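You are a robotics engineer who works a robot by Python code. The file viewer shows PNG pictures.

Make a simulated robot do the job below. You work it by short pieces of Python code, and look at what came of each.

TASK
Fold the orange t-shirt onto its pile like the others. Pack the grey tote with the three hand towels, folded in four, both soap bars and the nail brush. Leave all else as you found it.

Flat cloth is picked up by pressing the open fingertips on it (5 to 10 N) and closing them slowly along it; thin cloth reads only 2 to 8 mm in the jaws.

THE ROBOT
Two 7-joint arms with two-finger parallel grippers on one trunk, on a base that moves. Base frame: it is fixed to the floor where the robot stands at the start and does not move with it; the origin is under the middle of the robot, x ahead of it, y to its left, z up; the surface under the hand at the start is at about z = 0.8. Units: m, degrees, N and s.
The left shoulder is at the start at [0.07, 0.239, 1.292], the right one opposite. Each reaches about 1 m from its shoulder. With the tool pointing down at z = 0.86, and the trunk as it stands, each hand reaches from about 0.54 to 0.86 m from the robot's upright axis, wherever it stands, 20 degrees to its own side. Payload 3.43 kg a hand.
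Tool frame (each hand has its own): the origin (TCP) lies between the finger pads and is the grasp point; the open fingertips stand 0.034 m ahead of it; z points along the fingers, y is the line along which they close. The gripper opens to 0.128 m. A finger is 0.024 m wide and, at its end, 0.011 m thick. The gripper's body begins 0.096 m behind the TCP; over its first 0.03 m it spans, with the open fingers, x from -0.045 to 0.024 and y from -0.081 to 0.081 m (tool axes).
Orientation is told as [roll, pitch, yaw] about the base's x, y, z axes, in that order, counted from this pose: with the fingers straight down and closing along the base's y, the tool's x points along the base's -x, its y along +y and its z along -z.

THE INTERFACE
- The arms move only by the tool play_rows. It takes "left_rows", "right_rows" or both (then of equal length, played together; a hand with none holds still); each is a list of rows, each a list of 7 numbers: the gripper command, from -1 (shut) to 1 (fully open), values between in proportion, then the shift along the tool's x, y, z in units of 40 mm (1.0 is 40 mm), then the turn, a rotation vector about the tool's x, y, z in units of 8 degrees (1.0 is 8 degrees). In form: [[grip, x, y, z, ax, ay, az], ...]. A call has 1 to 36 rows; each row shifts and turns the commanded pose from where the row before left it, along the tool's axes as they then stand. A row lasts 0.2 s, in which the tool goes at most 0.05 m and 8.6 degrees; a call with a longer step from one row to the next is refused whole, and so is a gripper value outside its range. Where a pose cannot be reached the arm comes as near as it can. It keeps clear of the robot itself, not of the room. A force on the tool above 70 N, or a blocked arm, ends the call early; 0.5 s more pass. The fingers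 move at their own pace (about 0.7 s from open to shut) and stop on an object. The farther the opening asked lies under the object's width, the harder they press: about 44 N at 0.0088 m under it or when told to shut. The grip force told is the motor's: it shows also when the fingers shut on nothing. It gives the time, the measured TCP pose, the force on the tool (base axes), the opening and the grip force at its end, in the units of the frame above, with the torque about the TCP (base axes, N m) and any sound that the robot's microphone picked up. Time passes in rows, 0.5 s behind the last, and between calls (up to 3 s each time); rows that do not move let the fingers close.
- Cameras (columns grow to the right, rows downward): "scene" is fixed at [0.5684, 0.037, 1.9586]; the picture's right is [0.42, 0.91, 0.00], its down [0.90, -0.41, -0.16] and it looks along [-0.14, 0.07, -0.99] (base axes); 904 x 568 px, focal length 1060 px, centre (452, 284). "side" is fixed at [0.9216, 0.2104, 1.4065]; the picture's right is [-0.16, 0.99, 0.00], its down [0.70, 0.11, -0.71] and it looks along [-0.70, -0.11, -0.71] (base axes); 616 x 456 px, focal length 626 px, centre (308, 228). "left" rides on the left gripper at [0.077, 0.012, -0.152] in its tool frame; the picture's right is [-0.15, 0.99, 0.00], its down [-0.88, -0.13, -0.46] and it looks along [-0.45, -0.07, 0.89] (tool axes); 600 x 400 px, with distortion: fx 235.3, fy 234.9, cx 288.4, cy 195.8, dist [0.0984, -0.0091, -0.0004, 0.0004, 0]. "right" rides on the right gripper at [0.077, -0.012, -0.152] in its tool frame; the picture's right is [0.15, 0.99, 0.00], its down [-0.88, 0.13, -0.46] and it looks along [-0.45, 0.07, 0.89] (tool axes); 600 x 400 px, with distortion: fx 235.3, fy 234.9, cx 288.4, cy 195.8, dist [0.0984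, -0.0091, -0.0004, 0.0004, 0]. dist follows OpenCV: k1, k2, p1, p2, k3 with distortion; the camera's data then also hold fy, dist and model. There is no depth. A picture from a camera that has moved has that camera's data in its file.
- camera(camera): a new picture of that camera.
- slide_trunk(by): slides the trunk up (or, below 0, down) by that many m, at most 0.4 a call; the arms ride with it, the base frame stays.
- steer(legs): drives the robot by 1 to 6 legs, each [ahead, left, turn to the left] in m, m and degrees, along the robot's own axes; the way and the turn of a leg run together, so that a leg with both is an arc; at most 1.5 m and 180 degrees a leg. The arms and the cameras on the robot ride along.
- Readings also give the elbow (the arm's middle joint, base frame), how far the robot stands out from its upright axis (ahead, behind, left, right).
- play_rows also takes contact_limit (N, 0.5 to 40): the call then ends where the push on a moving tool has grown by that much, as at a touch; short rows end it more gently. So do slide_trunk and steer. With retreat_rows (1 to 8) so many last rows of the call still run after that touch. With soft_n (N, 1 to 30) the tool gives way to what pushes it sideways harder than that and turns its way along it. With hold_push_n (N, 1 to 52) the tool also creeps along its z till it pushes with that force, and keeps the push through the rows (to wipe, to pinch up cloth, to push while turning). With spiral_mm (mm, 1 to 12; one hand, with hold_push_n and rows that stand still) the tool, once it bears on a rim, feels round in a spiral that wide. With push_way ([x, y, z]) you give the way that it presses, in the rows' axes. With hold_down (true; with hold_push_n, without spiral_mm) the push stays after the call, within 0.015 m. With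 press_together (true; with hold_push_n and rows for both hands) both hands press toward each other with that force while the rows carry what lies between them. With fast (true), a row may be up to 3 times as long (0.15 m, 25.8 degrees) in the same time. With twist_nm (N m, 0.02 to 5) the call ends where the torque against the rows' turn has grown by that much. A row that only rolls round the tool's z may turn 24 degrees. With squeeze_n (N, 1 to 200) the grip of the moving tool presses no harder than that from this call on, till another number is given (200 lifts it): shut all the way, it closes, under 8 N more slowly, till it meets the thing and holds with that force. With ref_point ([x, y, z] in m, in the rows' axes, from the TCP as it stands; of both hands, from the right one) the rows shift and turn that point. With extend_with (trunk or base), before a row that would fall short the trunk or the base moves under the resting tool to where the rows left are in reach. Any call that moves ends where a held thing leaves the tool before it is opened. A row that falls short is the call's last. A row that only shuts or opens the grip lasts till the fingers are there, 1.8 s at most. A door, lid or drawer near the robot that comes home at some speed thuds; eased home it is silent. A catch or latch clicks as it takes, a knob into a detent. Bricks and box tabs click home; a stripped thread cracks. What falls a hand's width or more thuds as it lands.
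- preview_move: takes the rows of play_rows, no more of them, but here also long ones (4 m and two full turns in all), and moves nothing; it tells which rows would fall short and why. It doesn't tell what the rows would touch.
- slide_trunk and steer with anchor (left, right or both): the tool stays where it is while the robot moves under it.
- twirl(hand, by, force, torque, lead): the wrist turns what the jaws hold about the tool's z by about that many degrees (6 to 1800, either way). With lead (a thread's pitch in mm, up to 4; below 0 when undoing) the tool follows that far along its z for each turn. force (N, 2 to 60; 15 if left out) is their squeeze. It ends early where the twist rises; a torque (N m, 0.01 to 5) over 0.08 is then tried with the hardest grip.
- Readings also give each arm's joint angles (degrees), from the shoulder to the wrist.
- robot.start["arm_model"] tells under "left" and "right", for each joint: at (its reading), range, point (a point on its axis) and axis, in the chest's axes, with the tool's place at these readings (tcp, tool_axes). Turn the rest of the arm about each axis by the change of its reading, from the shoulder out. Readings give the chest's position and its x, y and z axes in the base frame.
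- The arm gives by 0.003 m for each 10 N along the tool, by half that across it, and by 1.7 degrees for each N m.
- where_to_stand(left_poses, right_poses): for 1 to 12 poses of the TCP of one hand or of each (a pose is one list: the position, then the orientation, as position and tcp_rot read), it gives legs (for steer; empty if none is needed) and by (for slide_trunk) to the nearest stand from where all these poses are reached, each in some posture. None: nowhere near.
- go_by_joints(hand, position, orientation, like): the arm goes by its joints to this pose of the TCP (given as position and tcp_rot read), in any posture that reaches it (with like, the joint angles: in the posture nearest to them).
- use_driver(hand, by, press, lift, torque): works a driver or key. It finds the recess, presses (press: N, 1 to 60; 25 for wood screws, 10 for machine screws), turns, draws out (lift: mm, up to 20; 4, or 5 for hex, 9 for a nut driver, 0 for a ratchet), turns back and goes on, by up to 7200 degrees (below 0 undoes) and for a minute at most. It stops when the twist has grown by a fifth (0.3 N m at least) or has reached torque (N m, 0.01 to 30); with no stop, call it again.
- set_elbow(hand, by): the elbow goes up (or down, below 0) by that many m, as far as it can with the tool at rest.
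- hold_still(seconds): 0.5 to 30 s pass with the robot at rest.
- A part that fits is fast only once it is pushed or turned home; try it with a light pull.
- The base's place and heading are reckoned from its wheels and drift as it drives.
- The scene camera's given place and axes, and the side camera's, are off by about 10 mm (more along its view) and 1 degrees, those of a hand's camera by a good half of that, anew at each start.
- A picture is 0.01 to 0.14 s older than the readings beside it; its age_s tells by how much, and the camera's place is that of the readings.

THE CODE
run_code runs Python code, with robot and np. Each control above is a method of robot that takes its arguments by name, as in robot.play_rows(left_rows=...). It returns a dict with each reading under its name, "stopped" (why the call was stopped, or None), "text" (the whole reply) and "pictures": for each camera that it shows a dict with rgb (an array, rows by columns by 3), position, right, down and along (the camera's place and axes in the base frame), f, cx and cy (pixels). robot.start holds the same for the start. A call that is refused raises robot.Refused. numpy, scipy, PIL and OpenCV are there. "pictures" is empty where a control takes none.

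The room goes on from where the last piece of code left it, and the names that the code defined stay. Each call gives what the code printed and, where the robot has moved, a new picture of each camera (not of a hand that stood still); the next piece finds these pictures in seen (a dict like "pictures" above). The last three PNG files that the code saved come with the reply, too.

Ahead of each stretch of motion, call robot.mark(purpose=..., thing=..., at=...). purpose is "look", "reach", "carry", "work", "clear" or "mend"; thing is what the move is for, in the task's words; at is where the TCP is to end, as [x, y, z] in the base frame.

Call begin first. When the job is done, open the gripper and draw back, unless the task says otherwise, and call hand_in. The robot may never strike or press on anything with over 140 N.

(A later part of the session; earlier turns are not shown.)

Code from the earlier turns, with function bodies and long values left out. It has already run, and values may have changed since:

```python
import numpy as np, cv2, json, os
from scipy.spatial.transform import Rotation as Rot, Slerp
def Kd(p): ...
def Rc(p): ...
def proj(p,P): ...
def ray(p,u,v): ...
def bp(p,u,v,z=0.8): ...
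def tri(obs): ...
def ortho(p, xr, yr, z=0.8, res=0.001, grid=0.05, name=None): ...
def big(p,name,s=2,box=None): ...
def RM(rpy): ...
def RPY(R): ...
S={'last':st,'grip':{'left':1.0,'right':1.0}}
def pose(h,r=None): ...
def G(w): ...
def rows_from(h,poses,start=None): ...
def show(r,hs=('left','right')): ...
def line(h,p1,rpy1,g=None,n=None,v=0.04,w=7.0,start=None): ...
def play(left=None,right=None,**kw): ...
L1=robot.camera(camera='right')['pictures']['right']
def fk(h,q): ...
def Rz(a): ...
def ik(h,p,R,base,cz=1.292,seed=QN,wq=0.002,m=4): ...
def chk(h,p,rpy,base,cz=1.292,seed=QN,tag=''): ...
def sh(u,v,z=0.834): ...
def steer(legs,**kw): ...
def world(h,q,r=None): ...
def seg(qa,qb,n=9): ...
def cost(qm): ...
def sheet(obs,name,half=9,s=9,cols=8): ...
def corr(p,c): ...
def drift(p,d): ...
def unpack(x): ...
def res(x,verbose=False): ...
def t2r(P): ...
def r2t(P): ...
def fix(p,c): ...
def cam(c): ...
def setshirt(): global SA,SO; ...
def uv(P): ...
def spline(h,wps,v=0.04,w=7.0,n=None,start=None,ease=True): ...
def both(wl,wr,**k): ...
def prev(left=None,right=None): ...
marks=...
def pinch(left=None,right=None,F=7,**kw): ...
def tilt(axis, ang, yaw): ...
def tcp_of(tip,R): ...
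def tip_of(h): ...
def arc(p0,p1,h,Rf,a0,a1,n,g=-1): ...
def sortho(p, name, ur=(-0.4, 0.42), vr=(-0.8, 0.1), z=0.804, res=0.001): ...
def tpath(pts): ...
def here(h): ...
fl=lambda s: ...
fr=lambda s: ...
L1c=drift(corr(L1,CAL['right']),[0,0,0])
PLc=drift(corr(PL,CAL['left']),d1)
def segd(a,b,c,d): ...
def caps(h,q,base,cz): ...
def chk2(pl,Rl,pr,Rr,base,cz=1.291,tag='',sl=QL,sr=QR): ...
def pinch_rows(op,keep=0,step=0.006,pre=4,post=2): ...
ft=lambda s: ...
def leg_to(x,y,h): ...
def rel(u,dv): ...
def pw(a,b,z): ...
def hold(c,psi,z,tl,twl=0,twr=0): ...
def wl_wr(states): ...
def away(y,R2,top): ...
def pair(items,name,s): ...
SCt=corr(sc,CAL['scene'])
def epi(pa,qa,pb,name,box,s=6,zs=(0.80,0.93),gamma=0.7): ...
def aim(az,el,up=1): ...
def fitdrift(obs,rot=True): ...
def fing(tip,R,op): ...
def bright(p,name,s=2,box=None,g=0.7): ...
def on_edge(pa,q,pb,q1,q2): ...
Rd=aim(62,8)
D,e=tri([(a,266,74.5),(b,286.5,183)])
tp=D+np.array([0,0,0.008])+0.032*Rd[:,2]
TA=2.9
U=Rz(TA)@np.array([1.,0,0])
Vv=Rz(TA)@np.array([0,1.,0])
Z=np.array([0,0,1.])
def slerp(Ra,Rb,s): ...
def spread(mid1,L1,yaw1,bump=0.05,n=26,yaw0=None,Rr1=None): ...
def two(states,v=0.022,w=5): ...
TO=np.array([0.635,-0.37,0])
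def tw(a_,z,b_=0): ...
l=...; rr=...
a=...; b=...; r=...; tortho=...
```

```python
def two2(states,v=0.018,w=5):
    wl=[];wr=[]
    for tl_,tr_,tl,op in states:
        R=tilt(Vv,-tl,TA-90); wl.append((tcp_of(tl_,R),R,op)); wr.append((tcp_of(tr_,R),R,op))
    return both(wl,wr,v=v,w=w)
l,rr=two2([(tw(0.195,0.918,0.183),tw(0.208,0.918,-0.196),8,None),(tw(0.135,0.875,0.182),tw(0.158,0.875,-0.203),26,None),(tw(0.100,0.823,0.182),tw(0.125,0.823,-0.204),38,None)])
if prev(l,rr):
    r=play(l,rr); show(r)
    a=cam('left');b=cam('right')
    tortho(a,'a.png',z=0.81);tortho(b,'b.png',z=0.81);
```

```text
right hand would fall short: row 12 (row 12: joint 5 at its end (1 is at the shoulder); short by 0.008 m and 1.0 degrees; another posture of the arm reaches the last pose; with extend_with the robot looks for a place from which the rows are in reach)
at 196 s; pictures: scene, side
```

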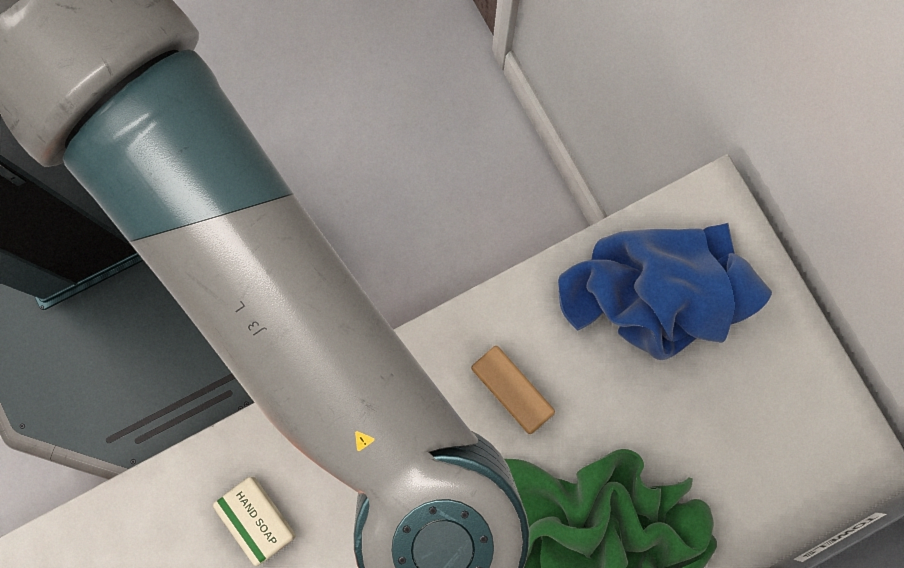

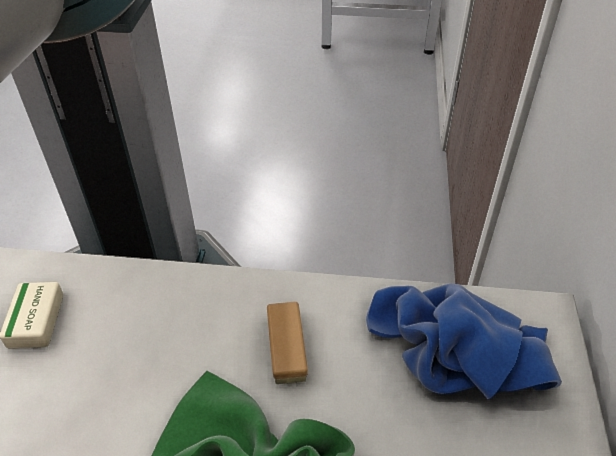

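```python
l,rr=two2([(tw(0.195,0.918,0.183),tw(0.208,0.918,-0.196),8,None),(tw(0.135,0.875,0.182),tw(0.158,0.875,-0.203),23,None),(tw(0.100,0.823,0.182),tw(0.125,0.823,-0.204),32,None)])
if prev(l,rr):
    r=play(l,rr); show(r)
    a=cam('left');b=cam('right')
    tortho(a,'a.png',z=0.81);tortho(b,'b.png',z=0.81);
```

```text
every row is in reach
t 199.0 stopped: None base [0.115, -0.3315, 2.9] chest z 1.3908 out [0.65, 0.3, 0.49, 0.6]
  left [0.7064, -0.1834, 0.8518] [31.9, -0.1, -87.2] F [0.3, -1.2, 1.8] open 0.0027 gf 42.5 elb [0.505, 0.108, 1.199] q [62.1, 28.5, -107.6, 102.1, 22.2, -68.0, 7.8]
  right [0.7524, -0.5684, 0.852] [32.2, 0.0, -87.1] F [1.1, 1.8, 3.1] open 0.0028 gf 44.3 elb [0.449, -0.838, 1.176] q [47.2, 46.0, -83.6, 100.7, -157.1, 58.1, -17.4]
at 199 s; pictures: scene, right, left, side, a.png, b.png
```

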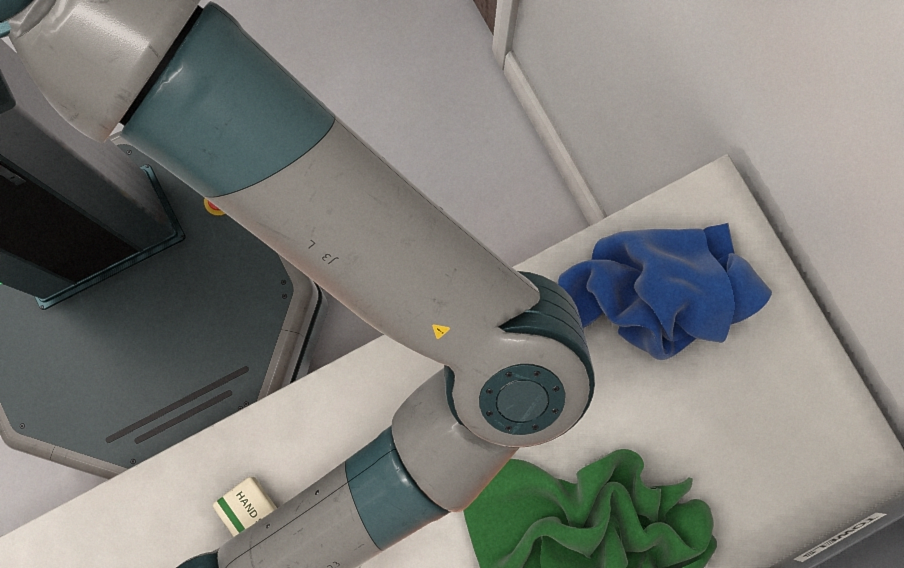

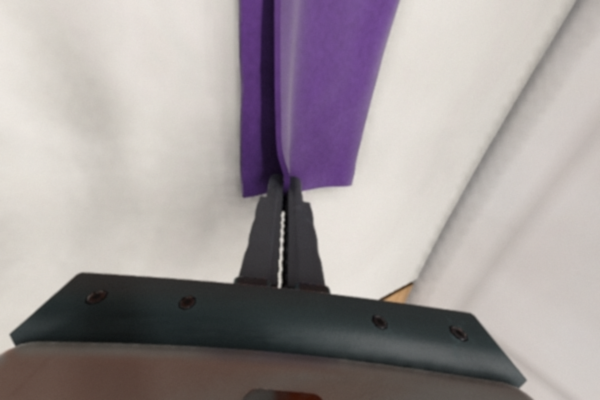

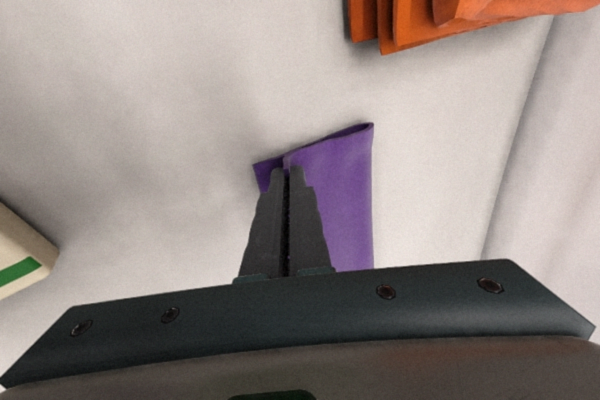

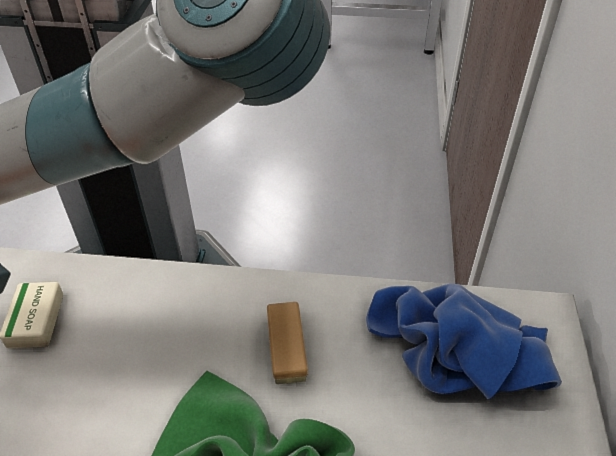

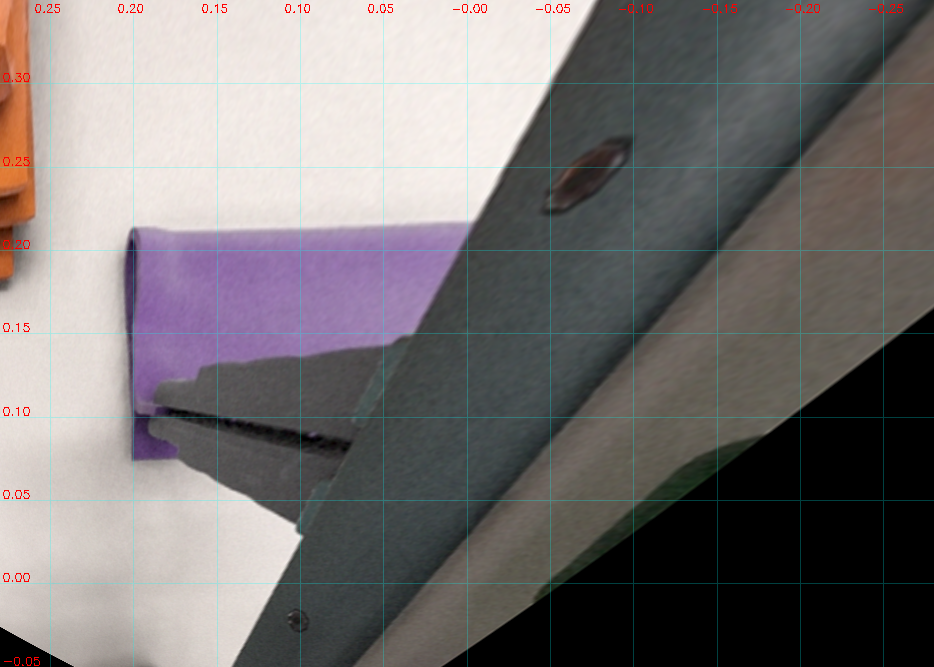

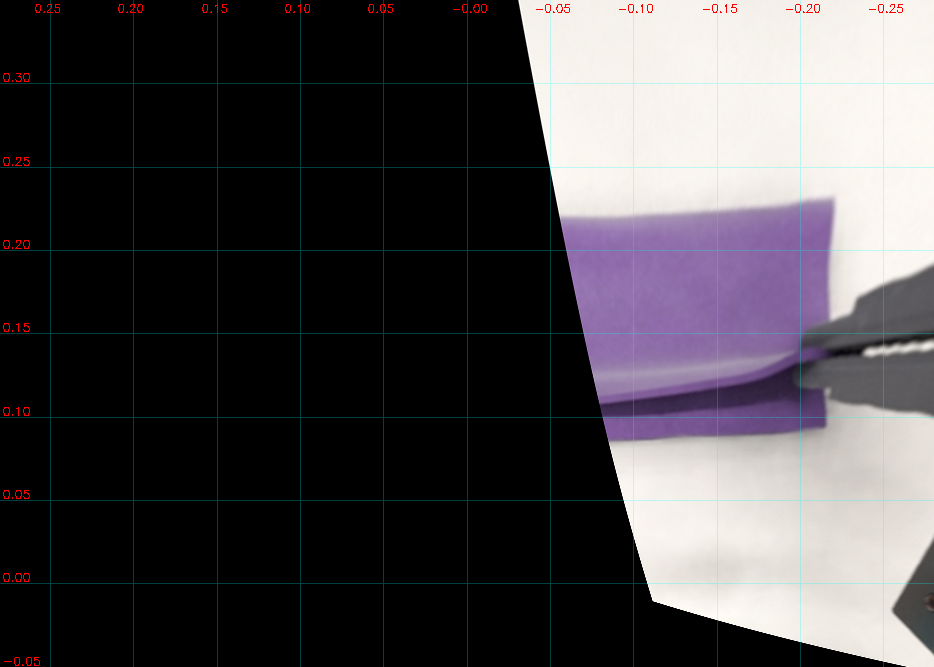

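```python
Rk=tilt(Vv,-32,TA-90)
lp=tw(0.150,0.87,-0.010); Rc_=RM([0,0,TA+2])
l=tpath([here('left'),(tw(0.099,0.823,0.182),Rk,0.018,2),(tw(0.065,0.830,0.182),Rk,0.02,2)])
rr=tpath([here('right'),(tw(0.124,0.823,-0.204),Rk,0.018,2),(tw(0.088,0.830,-0.204),tilt(Vv,-29,TA-90),0.02,2)])
S['grip']={'left':G(0.02),'right':G(0.02)}
Rpark=tilt(Vv,-10,TA-60)
l2=spline('left',[(tcp_of(tw(0.06,0.89,0.16),tilt(Vv,-20,TA-75)),tilt(Vv,-20,TA-75),0.04),(tcp_of(lp+Z*0.03,Rc_),Rc_,0.064)],start=l[-1][:2])
r2=spline('right',[(tcp_of(tw(0.05,0.89,-0.22),tilt(Vv,-20,TA-85)),tilt(Vv,-20,TA-85),0.04),(tcp_of(tw(0.02,1.02,-0.30),Rpark),Rpark,0.06)],start=rr[-1][:2],n=len(l2))
if prev(l+l2,rr+r2):
    robot.mark(purpose='clear',thing='purple hand towel',at=l[-1][0].tolist())
    r=play(l,rr)
    robot.mark(purpose='reach',thing='purple hand towel',at=tcp_of(tw(0.15,0.81,-0.01),Rc_).tolist())
    r=play(l2,r2); show(r)
    a=cam('left');b=cam('right')
    tortho(a,'a.png',z=0.808);tortho(b,'b.png',z=0.808);
for n,o in dict(NR=[(L1c,489,190),(SCt,0,0)],).items(): pass
big(L1,'c.png',6,(410,155,600,280))
```

```text
every row is in reach
t 204.4 stopped: None base [0.115, -0.3315, 2.9] chest z 1.3916 out [0.72, 0.3, 0.3, 0.7]
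  left [0.7856, -0.3715, 0.9349] [-0.1, 0.0, 5.1] F [-0.2, -0.2, -0.1] open 0.0627 gf 0.0 elb [0.558, -0.116, 1.204] q [62.7, -2.4, -74.7, 57.0, 58.4, -87.5, 58.5]
  right [0.665, -0.6686, 1.0545] [8.5, -5.0, -57.5] F [-0.4, 0.3, 0.6] open 0.0598 gf 0.1 elb [0.41, -0.932, 1.327] q [70.3, 65.8, -82.5, 119.9, -110.6, 79.1, -64.8]
at 204 s; pictures: scene, right, left, side, a.png, b.png, c.png
```

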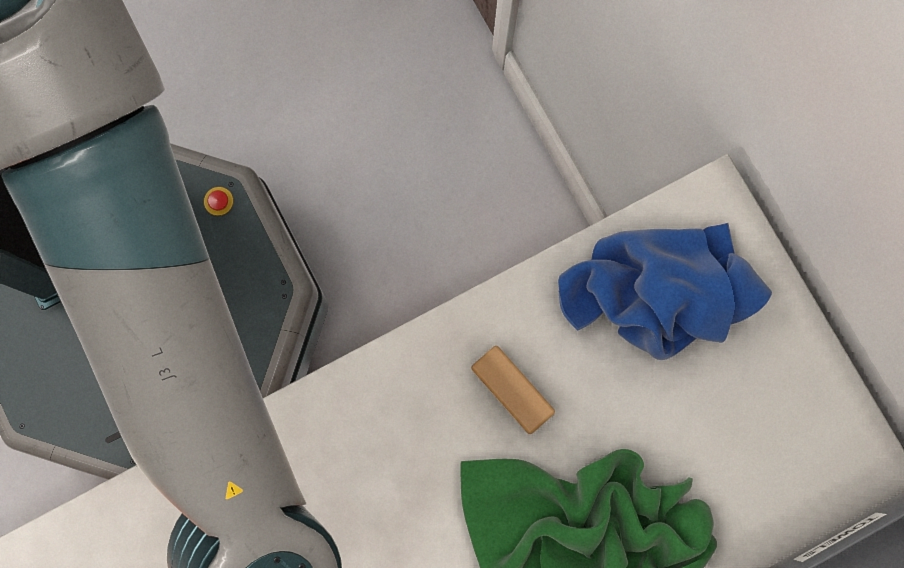

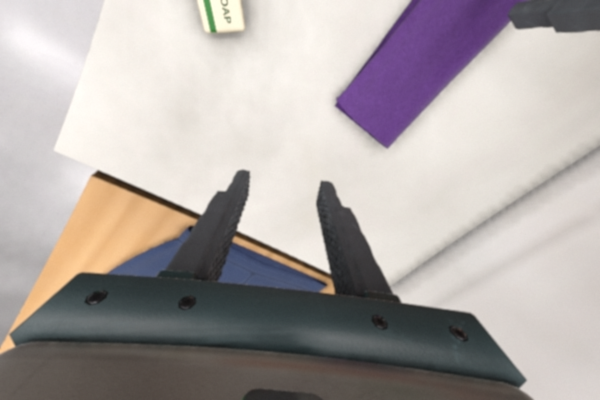

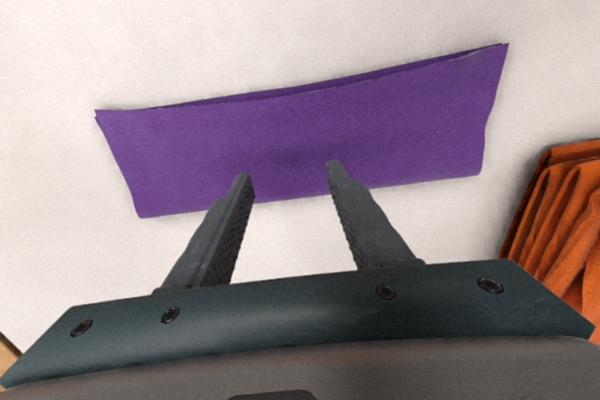

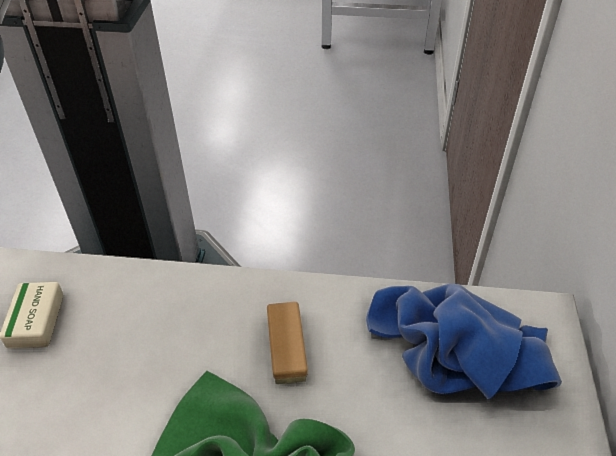

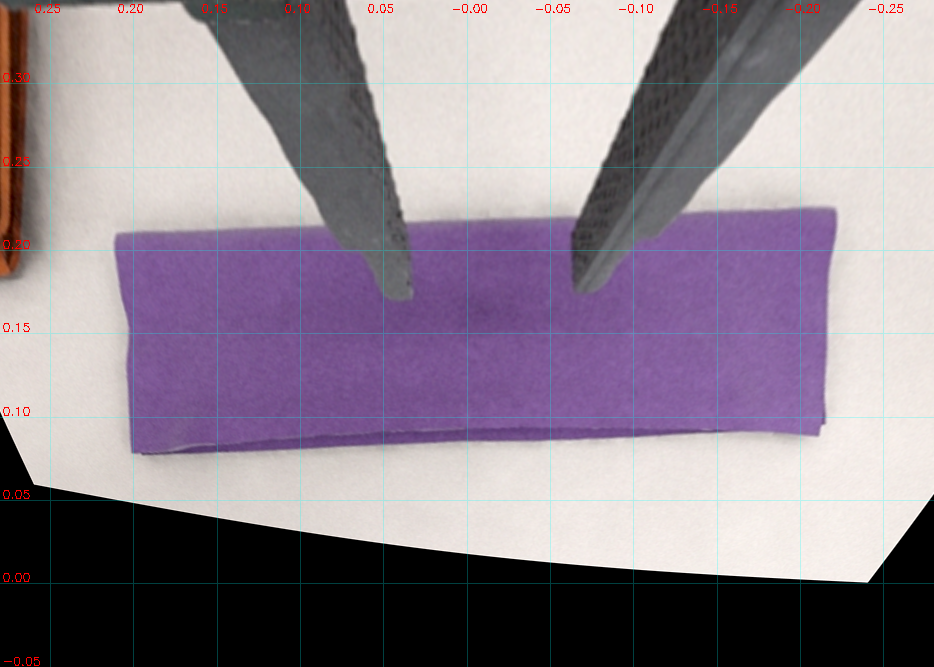

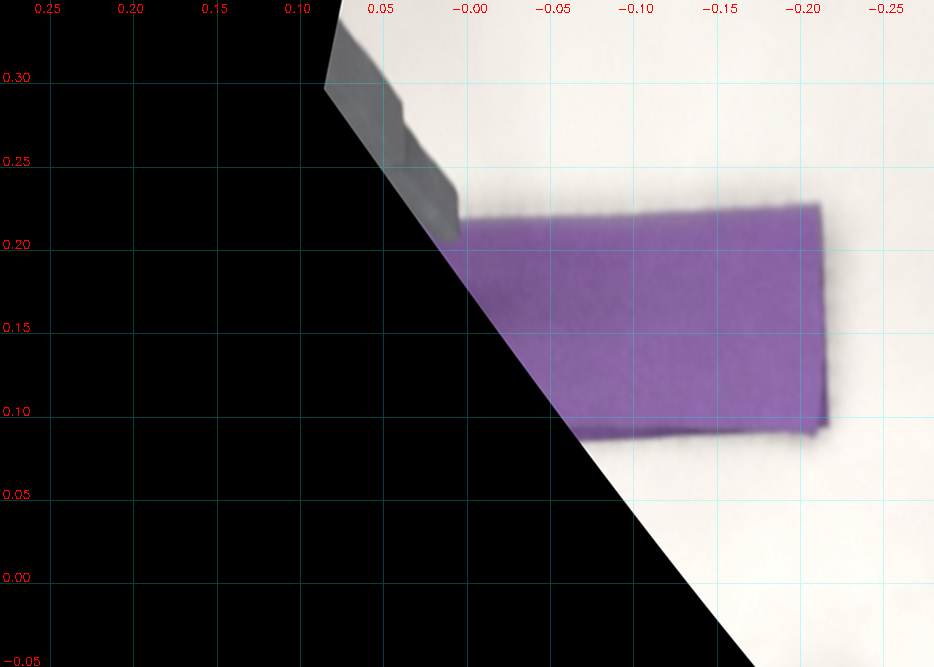

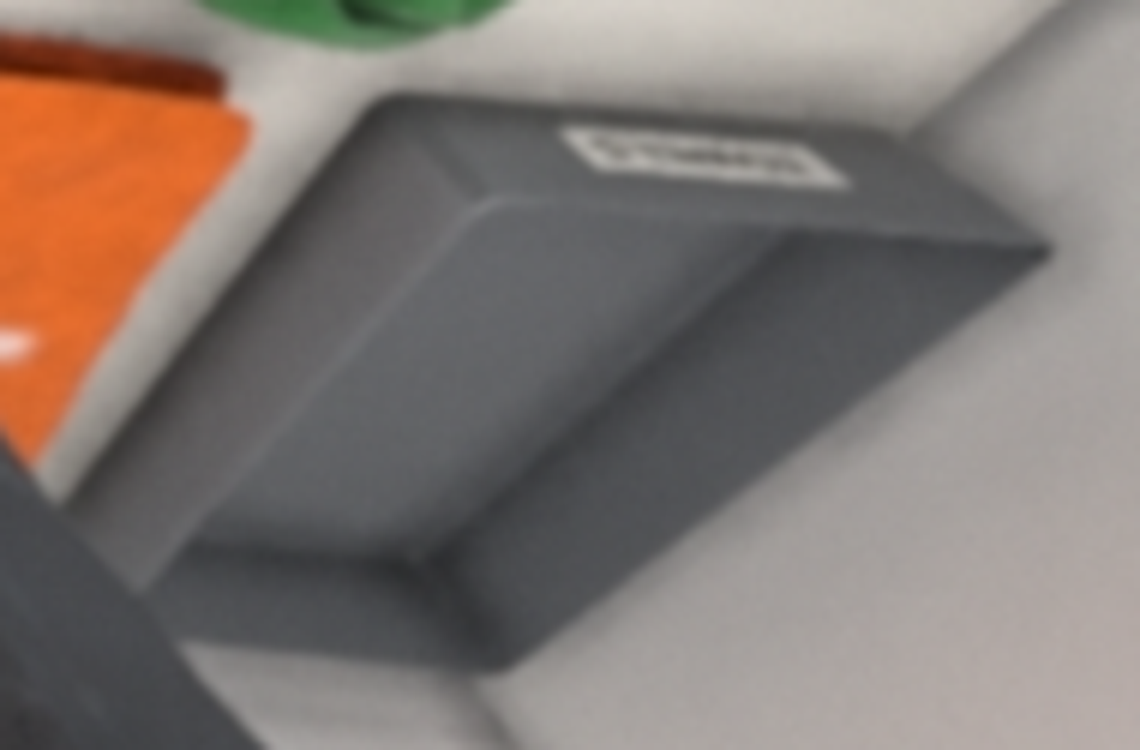

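```python
p=tcp_of(tw(0.152,0.812,-0.007),Rc_)
r=play(spline('left',[(p,Rc_,0.064)],v=0.025))
robot.mark(purpose='work',thing='purple hand towel',at=p.tolist())
r=pinch(left=pinch_rows(0.064,0.05,step=0.008,pre=5),F=10); show(r,['left'])
a=cam('left');b=cam('right'); bright(a,'a.png',3,(80,20,520,290)); bright(b,'b.png',4,(320,0,600,170))
```

```text
t 210.6 stopped: None base [0.115, -0.3315, 2.9] chest z 1.3909 out [0.72, 0.3, 0.3, 0.7]
  left [0.7889, -0.3701, 0.8402] [-0.3, -0.1, 5.0] F [-1.0, -0.9, 9.9] open 0.0092 gf 43.8 elb [0.538, -0.157, 1.175] q [58.0, -7.8, -76.6, 39.8, 56.3, -76.1, 50.0]
at 211 s; pictures: scene, left, side, a.png, b.png
```

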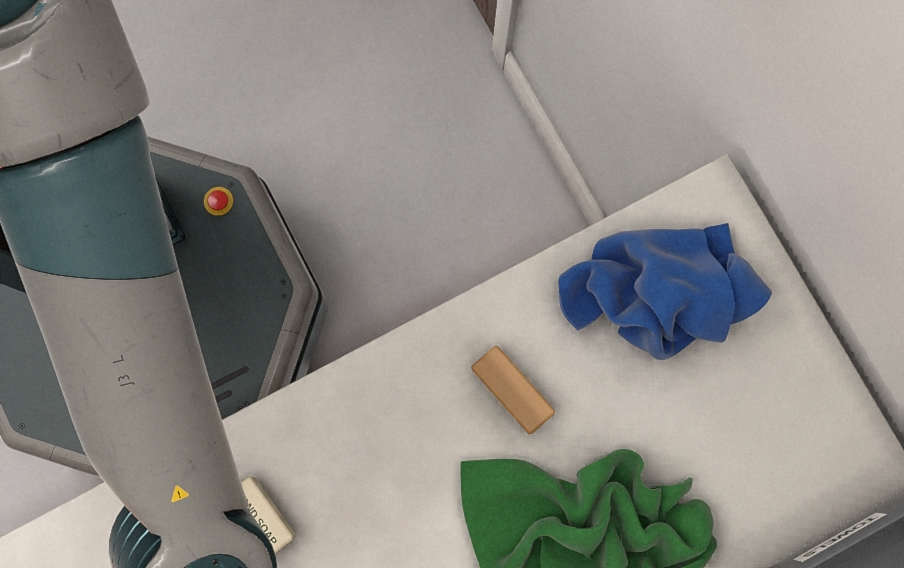

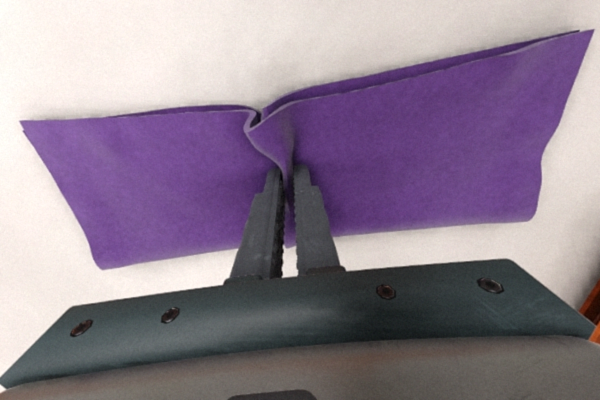

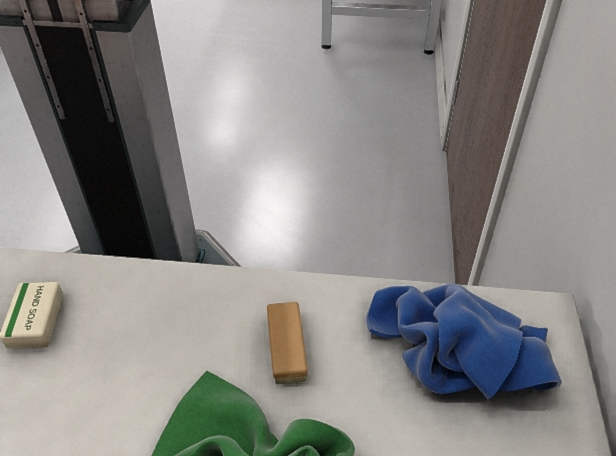

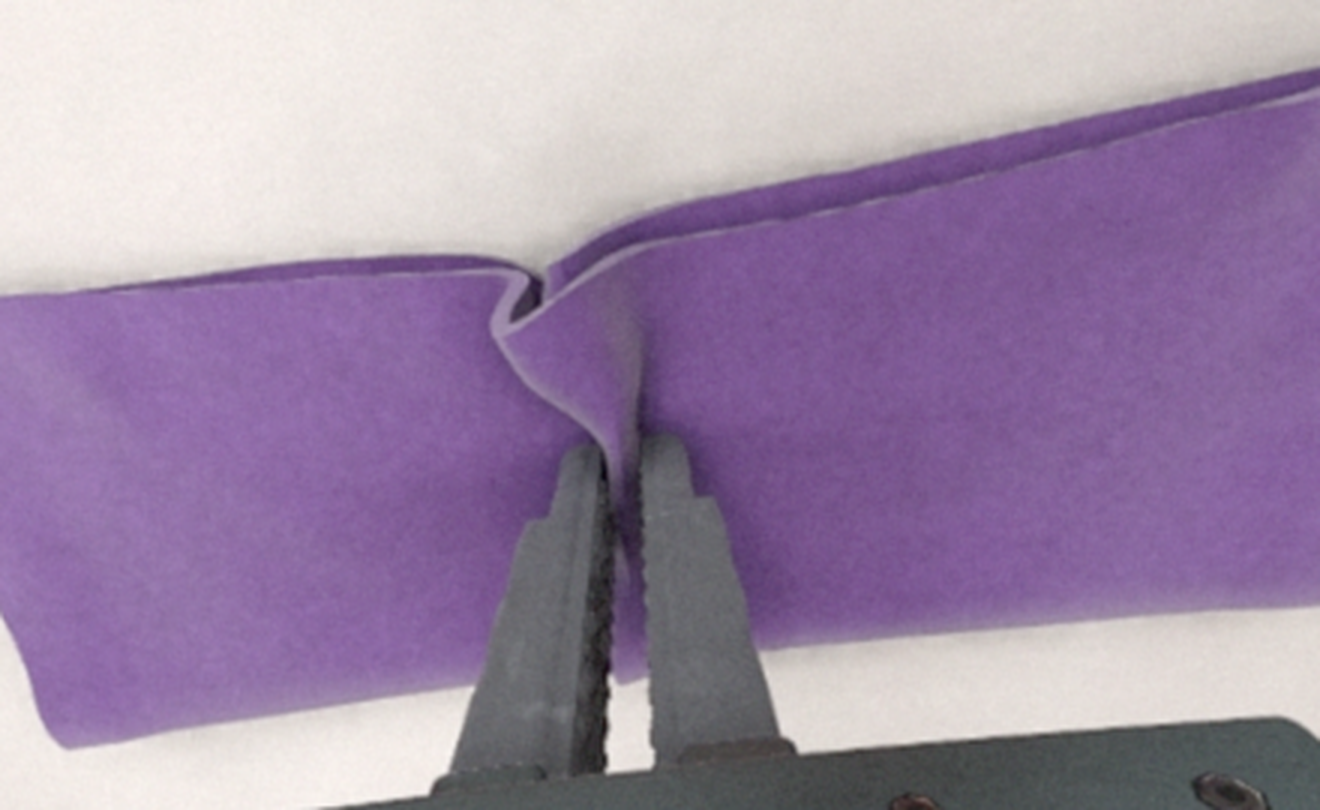

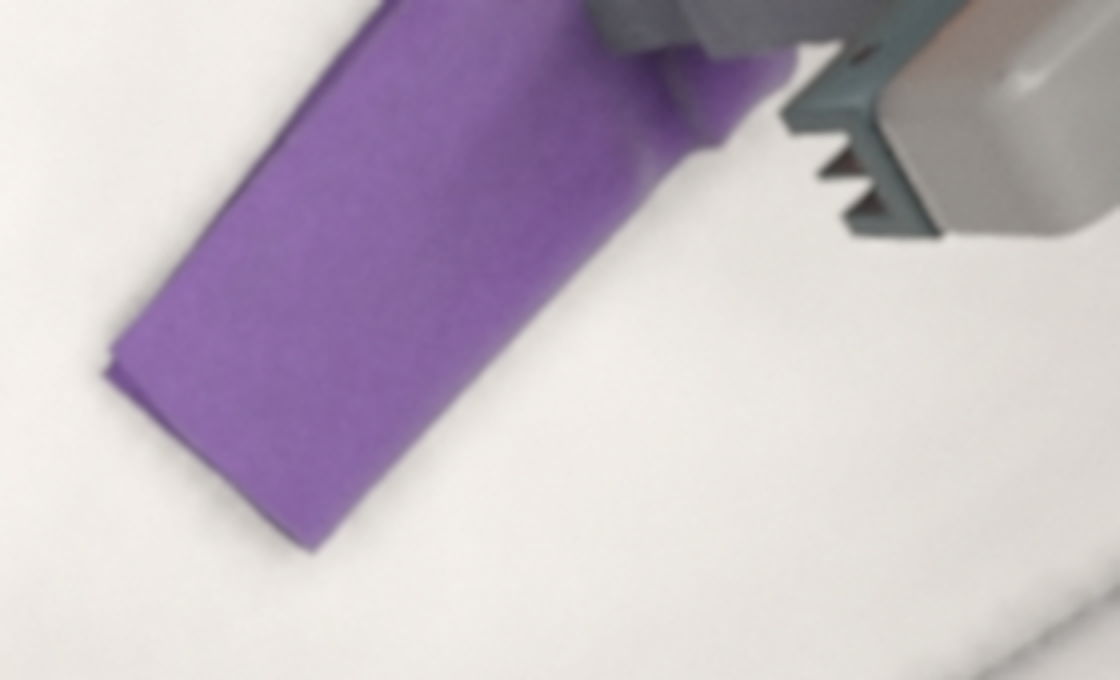

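```python
robot.mark(purpose='work',thing='purple hand towel',at=tw(0.15,1.15,0.03).tolist())
l=spline('left',[(tcp_of(tw(0.152,0.90,-0.007),Rc_),Rc_,None),(tcp_of(tw(0.150,1.0,-0.004),Rc_),Rc_,None),(tcp_of(tw(0.12,1.125,0.06),RM([0,0,25])),RM([0,0,25]),None)],v=0.025)
r=play(l); show(r,['left'])
a=cam('left'); bright(a,'a.png',4,(170,0,420,250))
print('base NR',bp(L1c,474,171),'base NL',bp(L1c,558,177))
for z in (0.89,0.90,0.91): print(z,'NR',bp(L1c,490,189,z),'NL',bp(L1c,585,196,z),'FL',bp(L1c,494,267,z),'PL right rim',bp(PLc,509,0,z),bp(PLc,463,203,z),'scene rim',bp(SCt,904,497,z))
```

```text
t 215.3 stopped: None base [0.115, -0.3315, 2.9] chest z 1.3912 out [0.68, 0.3, 0.37, 0.7]
  left [0.7506, -0.3023, 1.1547] [0.3, -0.2, 24.8] F [-0.1, -0.5, 0.0] open 0.009 gf 43.9 elb [0.592, -0.005, 1.339] q [81.9, 12.3, -77.2, 85.3, 80.6, -100.4, 93.1]
base NR [0.8179 0.2542 0.8   ] base NL [0.806  0.4706 0.8   ]
0.89 NR [0.8121 0.2405 0.89  ] NL [0.7993 0.4547 0.89  ] FL [1.1266 0.475  0.89  ] PL right rim [0.824  0.2426 0.89  ] [1.0571 0.2573 0.89  ] scene rim [0.789  0.4182 0.89  ]
0.9 NR [0.8055 0.2297 0.9   ] NL [0.7929 0.4396 0.9   ] FL [1.1138 0.4596 0.9   ] PL right rim [0.825  0.2356 0.9   ] [1.0508 0.2499 0.9   ] scene rim [0.7868 0.4145 0.9   ]
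0.91 NR [0.7988 0.2189 0.91  ] NL [0.7865 0.4246 0.91  ] FL [1.1009 0.4442 0.91  ] PL right rim [0.826  0.2287 0.91  ] [1.0445 0.2425 0.91  ] scene rim [0.7847 0.4109 0.91  ]
at 215 s; pictures: scene, left, side, a.png
```

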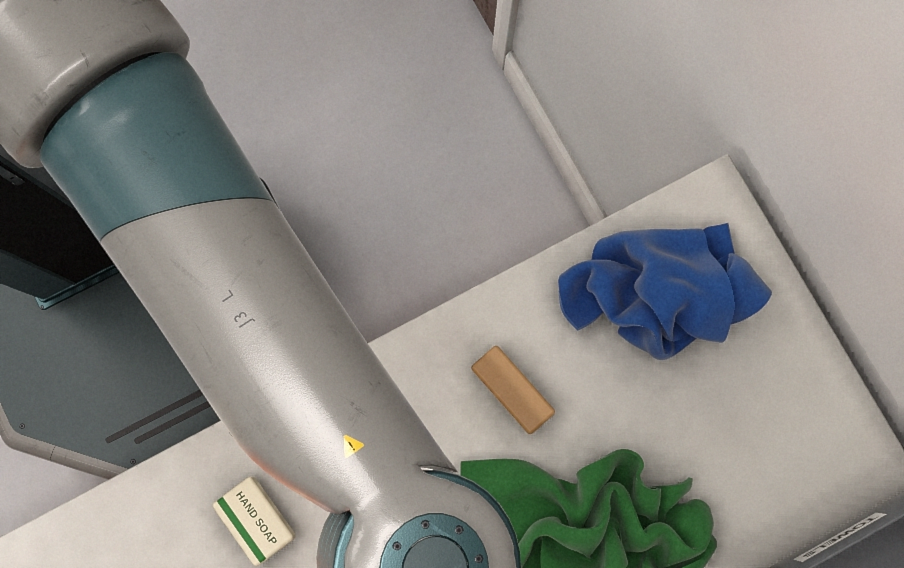

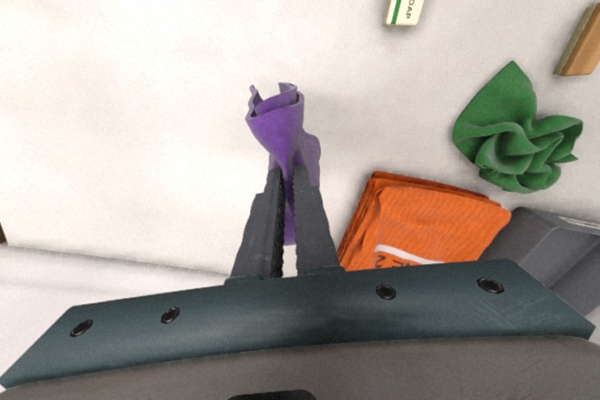

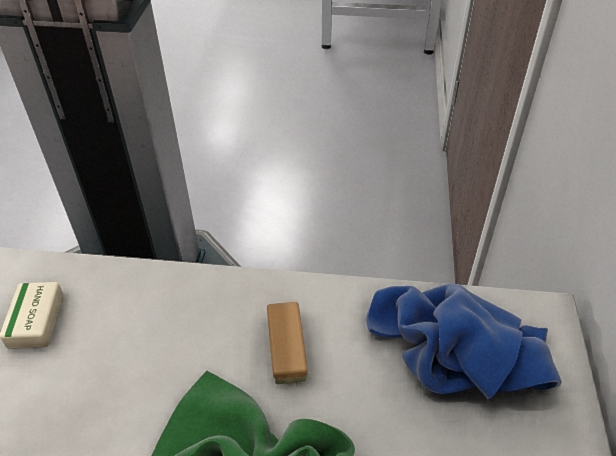

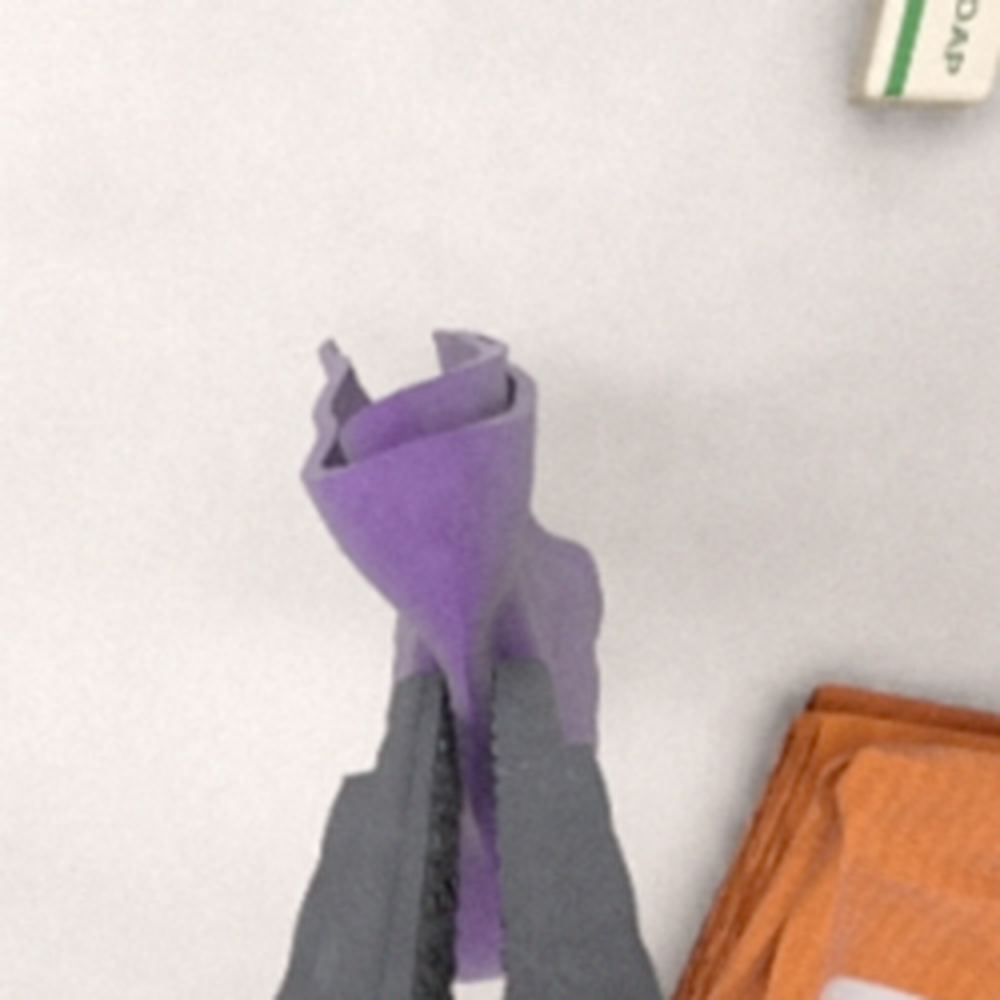

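```python
TN=np.array([0.805,0.349,0])   # true frame: middle of the tote's near rim
def tote(a_,b_,z): return t2r(TN+U*a_+Vv*b_)+Z*z
def Rt_(f,s=0,yaw=93): return Rot.from_rotvec(U*np.radians(s)).as_matrix()@tilt(Vv,-f,yaw)
print(Rt_(25,10)[:,2])
for bs in ((0.35,-0.32,2.9),(0.35,-0.30,-5),(0.34,-0.32,10)):
    sl=np.array(S['last']['left_joint angles'])
    for a_,z,f in((0.30,1.10,22),(0.305,0.985,25),(0.2,0.91,28),(0.125,0.825,32)):
        R=Rt_(f); sl,e,ea,El=ik('left',tcp_of(tote(a_,0,z),R),R,bs,1.39,sl); print(bs,a_,sl.round(0),'e%.3f'%e,El.round(3))
```

```text
[ 0.4141  0.1786 -0.8925]
(0.35, -0.32, 2.9) 0.3 [ 77.  53. -68.  45.  80. -72.  80.] e0.000 [0.671 0.264 1.342]
(0.35, -0.32, 2.9) 0.305 [ 67.  50. -66.  40.  82. -58.  76.] e0.000 [0.672 0.25  1.285]
(0.35, -0.32, 2.9) 0.2 [ 50.  66. -68.  67.  81. -42.  90.] e0.000 [0.554 0.313 1.27 ]
(0.35, -0.32, 2.9) 0.125 [ 36.  70. -71.  73.  78. -23.  96.] e0.000 [0.503 0.324 1.255]
(0.35, -0.3, -5) 0.3 [ 73.  68. -68.  59.  82. -70.  88.] e0.000 [0.661 0.304 1.347]
(0.35, -0.3, -5) 0.305 [ 61.  65. -69.  55.  85. -54.  85.] e0.000 [0.661 0.295 1.301]
(0.35, -0.3, -5) 0.2 [ 46.  78. -75.  76.  84. -34.  98.] e0.000 [0.571 0.339 1.314]
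(0.35, -0.3, -5) 0.125 [ 31.  79. -76.  80.  68. -13. 116.] e0.000 [0.541 0.345 1.3  ]
(0.34, -0.32, 10) 0.3 [ 83.  35. -70.  24.  81. -70.  70.] e0.000 [0.692 0.212 1.357]
(0.34, -0.32, 10) 0.305 [ 75.  29. -67.  10.  85. -58.  59.] e0.001 [0.712 0.174 1.302]
(0.34, -0.32, 10) 0.2 [ 67.  32. -56.   6.  88. -61.  45.] e0.034 [0.683 0.193 1.261]
(0.34, -0.32, 10) 0.125 [ 55.  35. -41.   6.  92. -58.  29.] e0.048 [0.635 0.211 1.201]
at 215 s; pictures: none, as the robot has not moved
```

```python
robot.mark(purpose='carry',thing='purple hand towel',at=tcp_of(tote(0.125,0,0.825),Rt_(32)).tolist())
r=steer([leg_to(0.347,-0.32,2.9)]); show(r)
R1=Rt_(10,0,60);R2=Rt_(22)
l=spline('left',[(tcp_of([1.03,0.05,1.14],R1),R1,None),(tcp_of(tote(0.285,0,1.095),R2),R2,None)],v=0.035)
if prev(l):
    r=play(l); show(r,['left'])
    r=robot.hold_still(seconds=1); S['last']=r
    a=cam('left'); bright(a,'a.png',2)
    def tote_marks(p,name,s=2,zr=0.888):
        pts=[tote(x,y,z) for x in(0,0.33) for y in(-0.107,0.107) for z in(zr,)]+[tote(x,y,0.804) for x in(0.005,0.325) for y in(-0.1,0.1)]
        q=dict(p); q['rgb']=np.clip(255*(p['rgb']/255.)**0.7,0,255).astype(np.uint8); marks(q,pts,name,s)
    tote_marks(a,'a.png')
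```

```text
t 217.2 stopped: None base [0.3458, -0.3183, 2.8] chest z 1.3912 out [0.69, 0.3, 0.37, 0.7]
  left [0.9844, -0.2901, 1.1544] [0.3, -0.1, 24.9] F [0.4, -0.1, -0.5] open 0.009 gf 43.7 elb [0.824, 0.008, 1.339] q [82.0, 12.4, -77.1, 85.8, 80.7, -100.5, 93.5]
  right [0.8993, -0.6572, 1.0536] [8.4, -4.8, -57.4] F [0.2, 0.5, 0.3] open 0.0598 gf 0.0 elb [0.641, -0.921, 1.327] q [70.3, 66.2, -82.5, 120.3, -110.5, 79.1, -64.7]
every row is in reach
t 222.2 stopped: None base [0.3467, -0.3232, 3.0] chest z 1.3914 out [0.78, 0.3, 0.7, 0.69]
  left [1.0669, 0.3728, 1.1261] [-22.3, 0.0, 92.9] F [-0.5, -1.2, 1.0] open 0.0085 gf 44.2 elb [0.647, 0.275, 1.332] q [74.0, 55.6, -63.8, 50.7, 77.8, -71.8, 82.1]
at 223 s; pictures: scene, right, left, side, a.png
```

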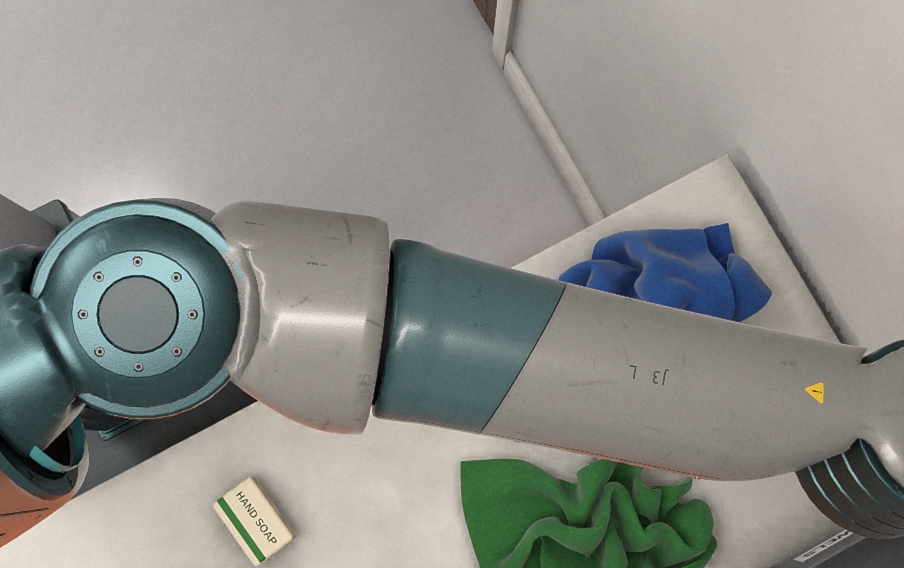

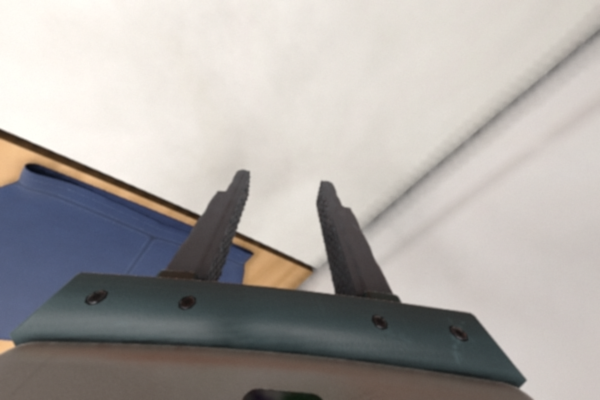

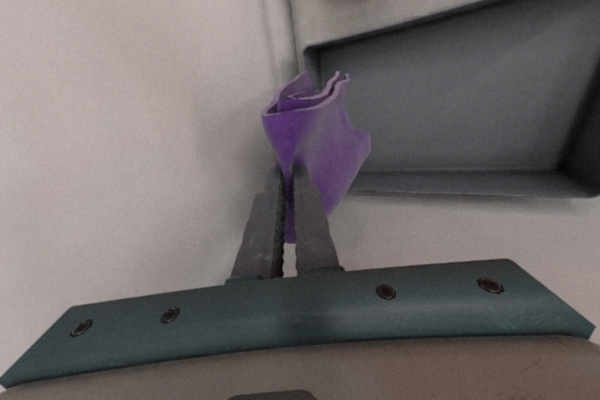

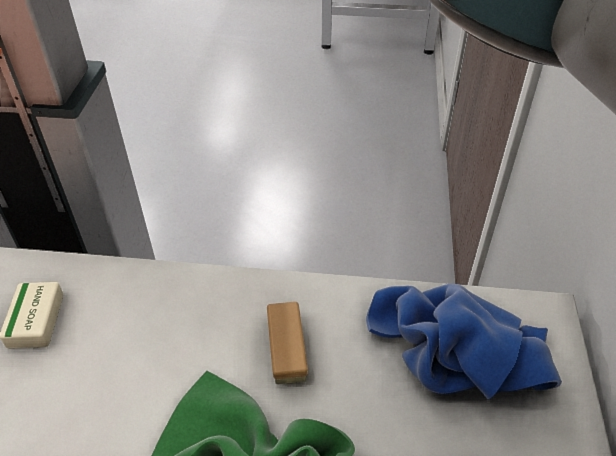

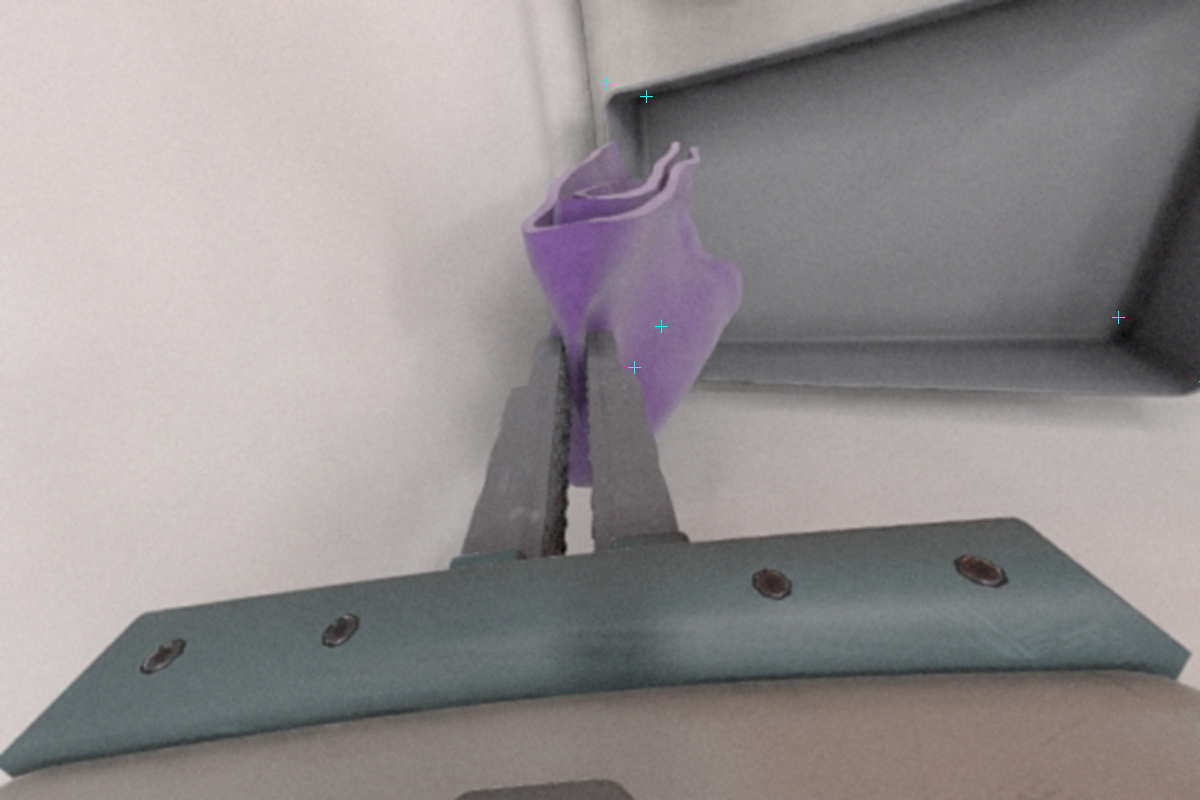

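```python
def tl(P): d=np.array(P)-tote(0,0,0); return np.array([d@U,d@Vv,d[2]])
for n,q,z in (('floorL1',(360,171),0.803),('floorNL',(557,169),0.803),('floorFR',(322,50),0.803),('rimFR',(304,46),0.888),('rimR',(480,0),0.888),('rimL1',(360,191),0.888),('rimNL',(598,196),0.888)): print(n,tl(bp(a,*q,z)))
for q in ((306,72),(338,72),(348,74),(370,138)): print(q,tl(bp(a,*q,0.918)))
print(tl(tip_of('left')))
```

```text
floorL1 [0.266  0.1189 0.803 ]
floorNL [0.0021 0.1164 0.803 ]
floorFR [ 0.3273 -0.0964  0.803 ]
rimFR [ 0.3289 -0.1011  0.888 ]
rimR [ 0.1417 -0.1015  0.888 ]
rimL1 [0.2545 0.1199 0.888 ]
rimNL [0.0006 0.1146 0.888 ]
(306, 72) [ 0.3192 -0.0709  0.918 ]
(338, 72) [ 0.277  -0.0645  0.918 ]
(348, 74) [ 0.2647 -0.0604  0.918 ]
(370, 138) [0.2368 0.0213 0.918 ]
[0.2827 0.0027 1.0949]
at 223 s; pictures: none, as the robot has not moved
```

```python
TN=TN+Vv*0.010
def lpath(states,v=0.018,w=5): return spline('left',[(tcp_of(tote(a_,b_,z),Rt_(f)),Rt_(f),op) for a_,b_,z,f,op in states],v=v,w=w)
l=lpath([(0.305,0,1.05,25,None),(0.322,0,0.990,28,None),(0.30,0,0.975,28,None),(0.235,0,0.966,28,None)],v=0.016)
if prev(l):
    r=play(l); show(r,['left'])
    a=cam('left'); bright(a,'a.png',4,(170,0,450,270),g=0.6)
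```

```text
every row is in reach
t 228.2 stopped: None base [0.3467, -0.3232, 3.0] chest z 1.3906 out [0.73, 0.3, 0.71, 0.69]
  left [1.0162, 0.3752, 0.997] [-27.8, 0.3, 93.0] F [-0.1, -0.5, 1.1] open 0.0085 gf 44.1 elb [0.577, 0.301, 1.274] q [54.6, 62.4, -61.1, 61.9, 79.9, -52.1, 85.7]
at 228 s; pictures: scene, left, side, a.png
```

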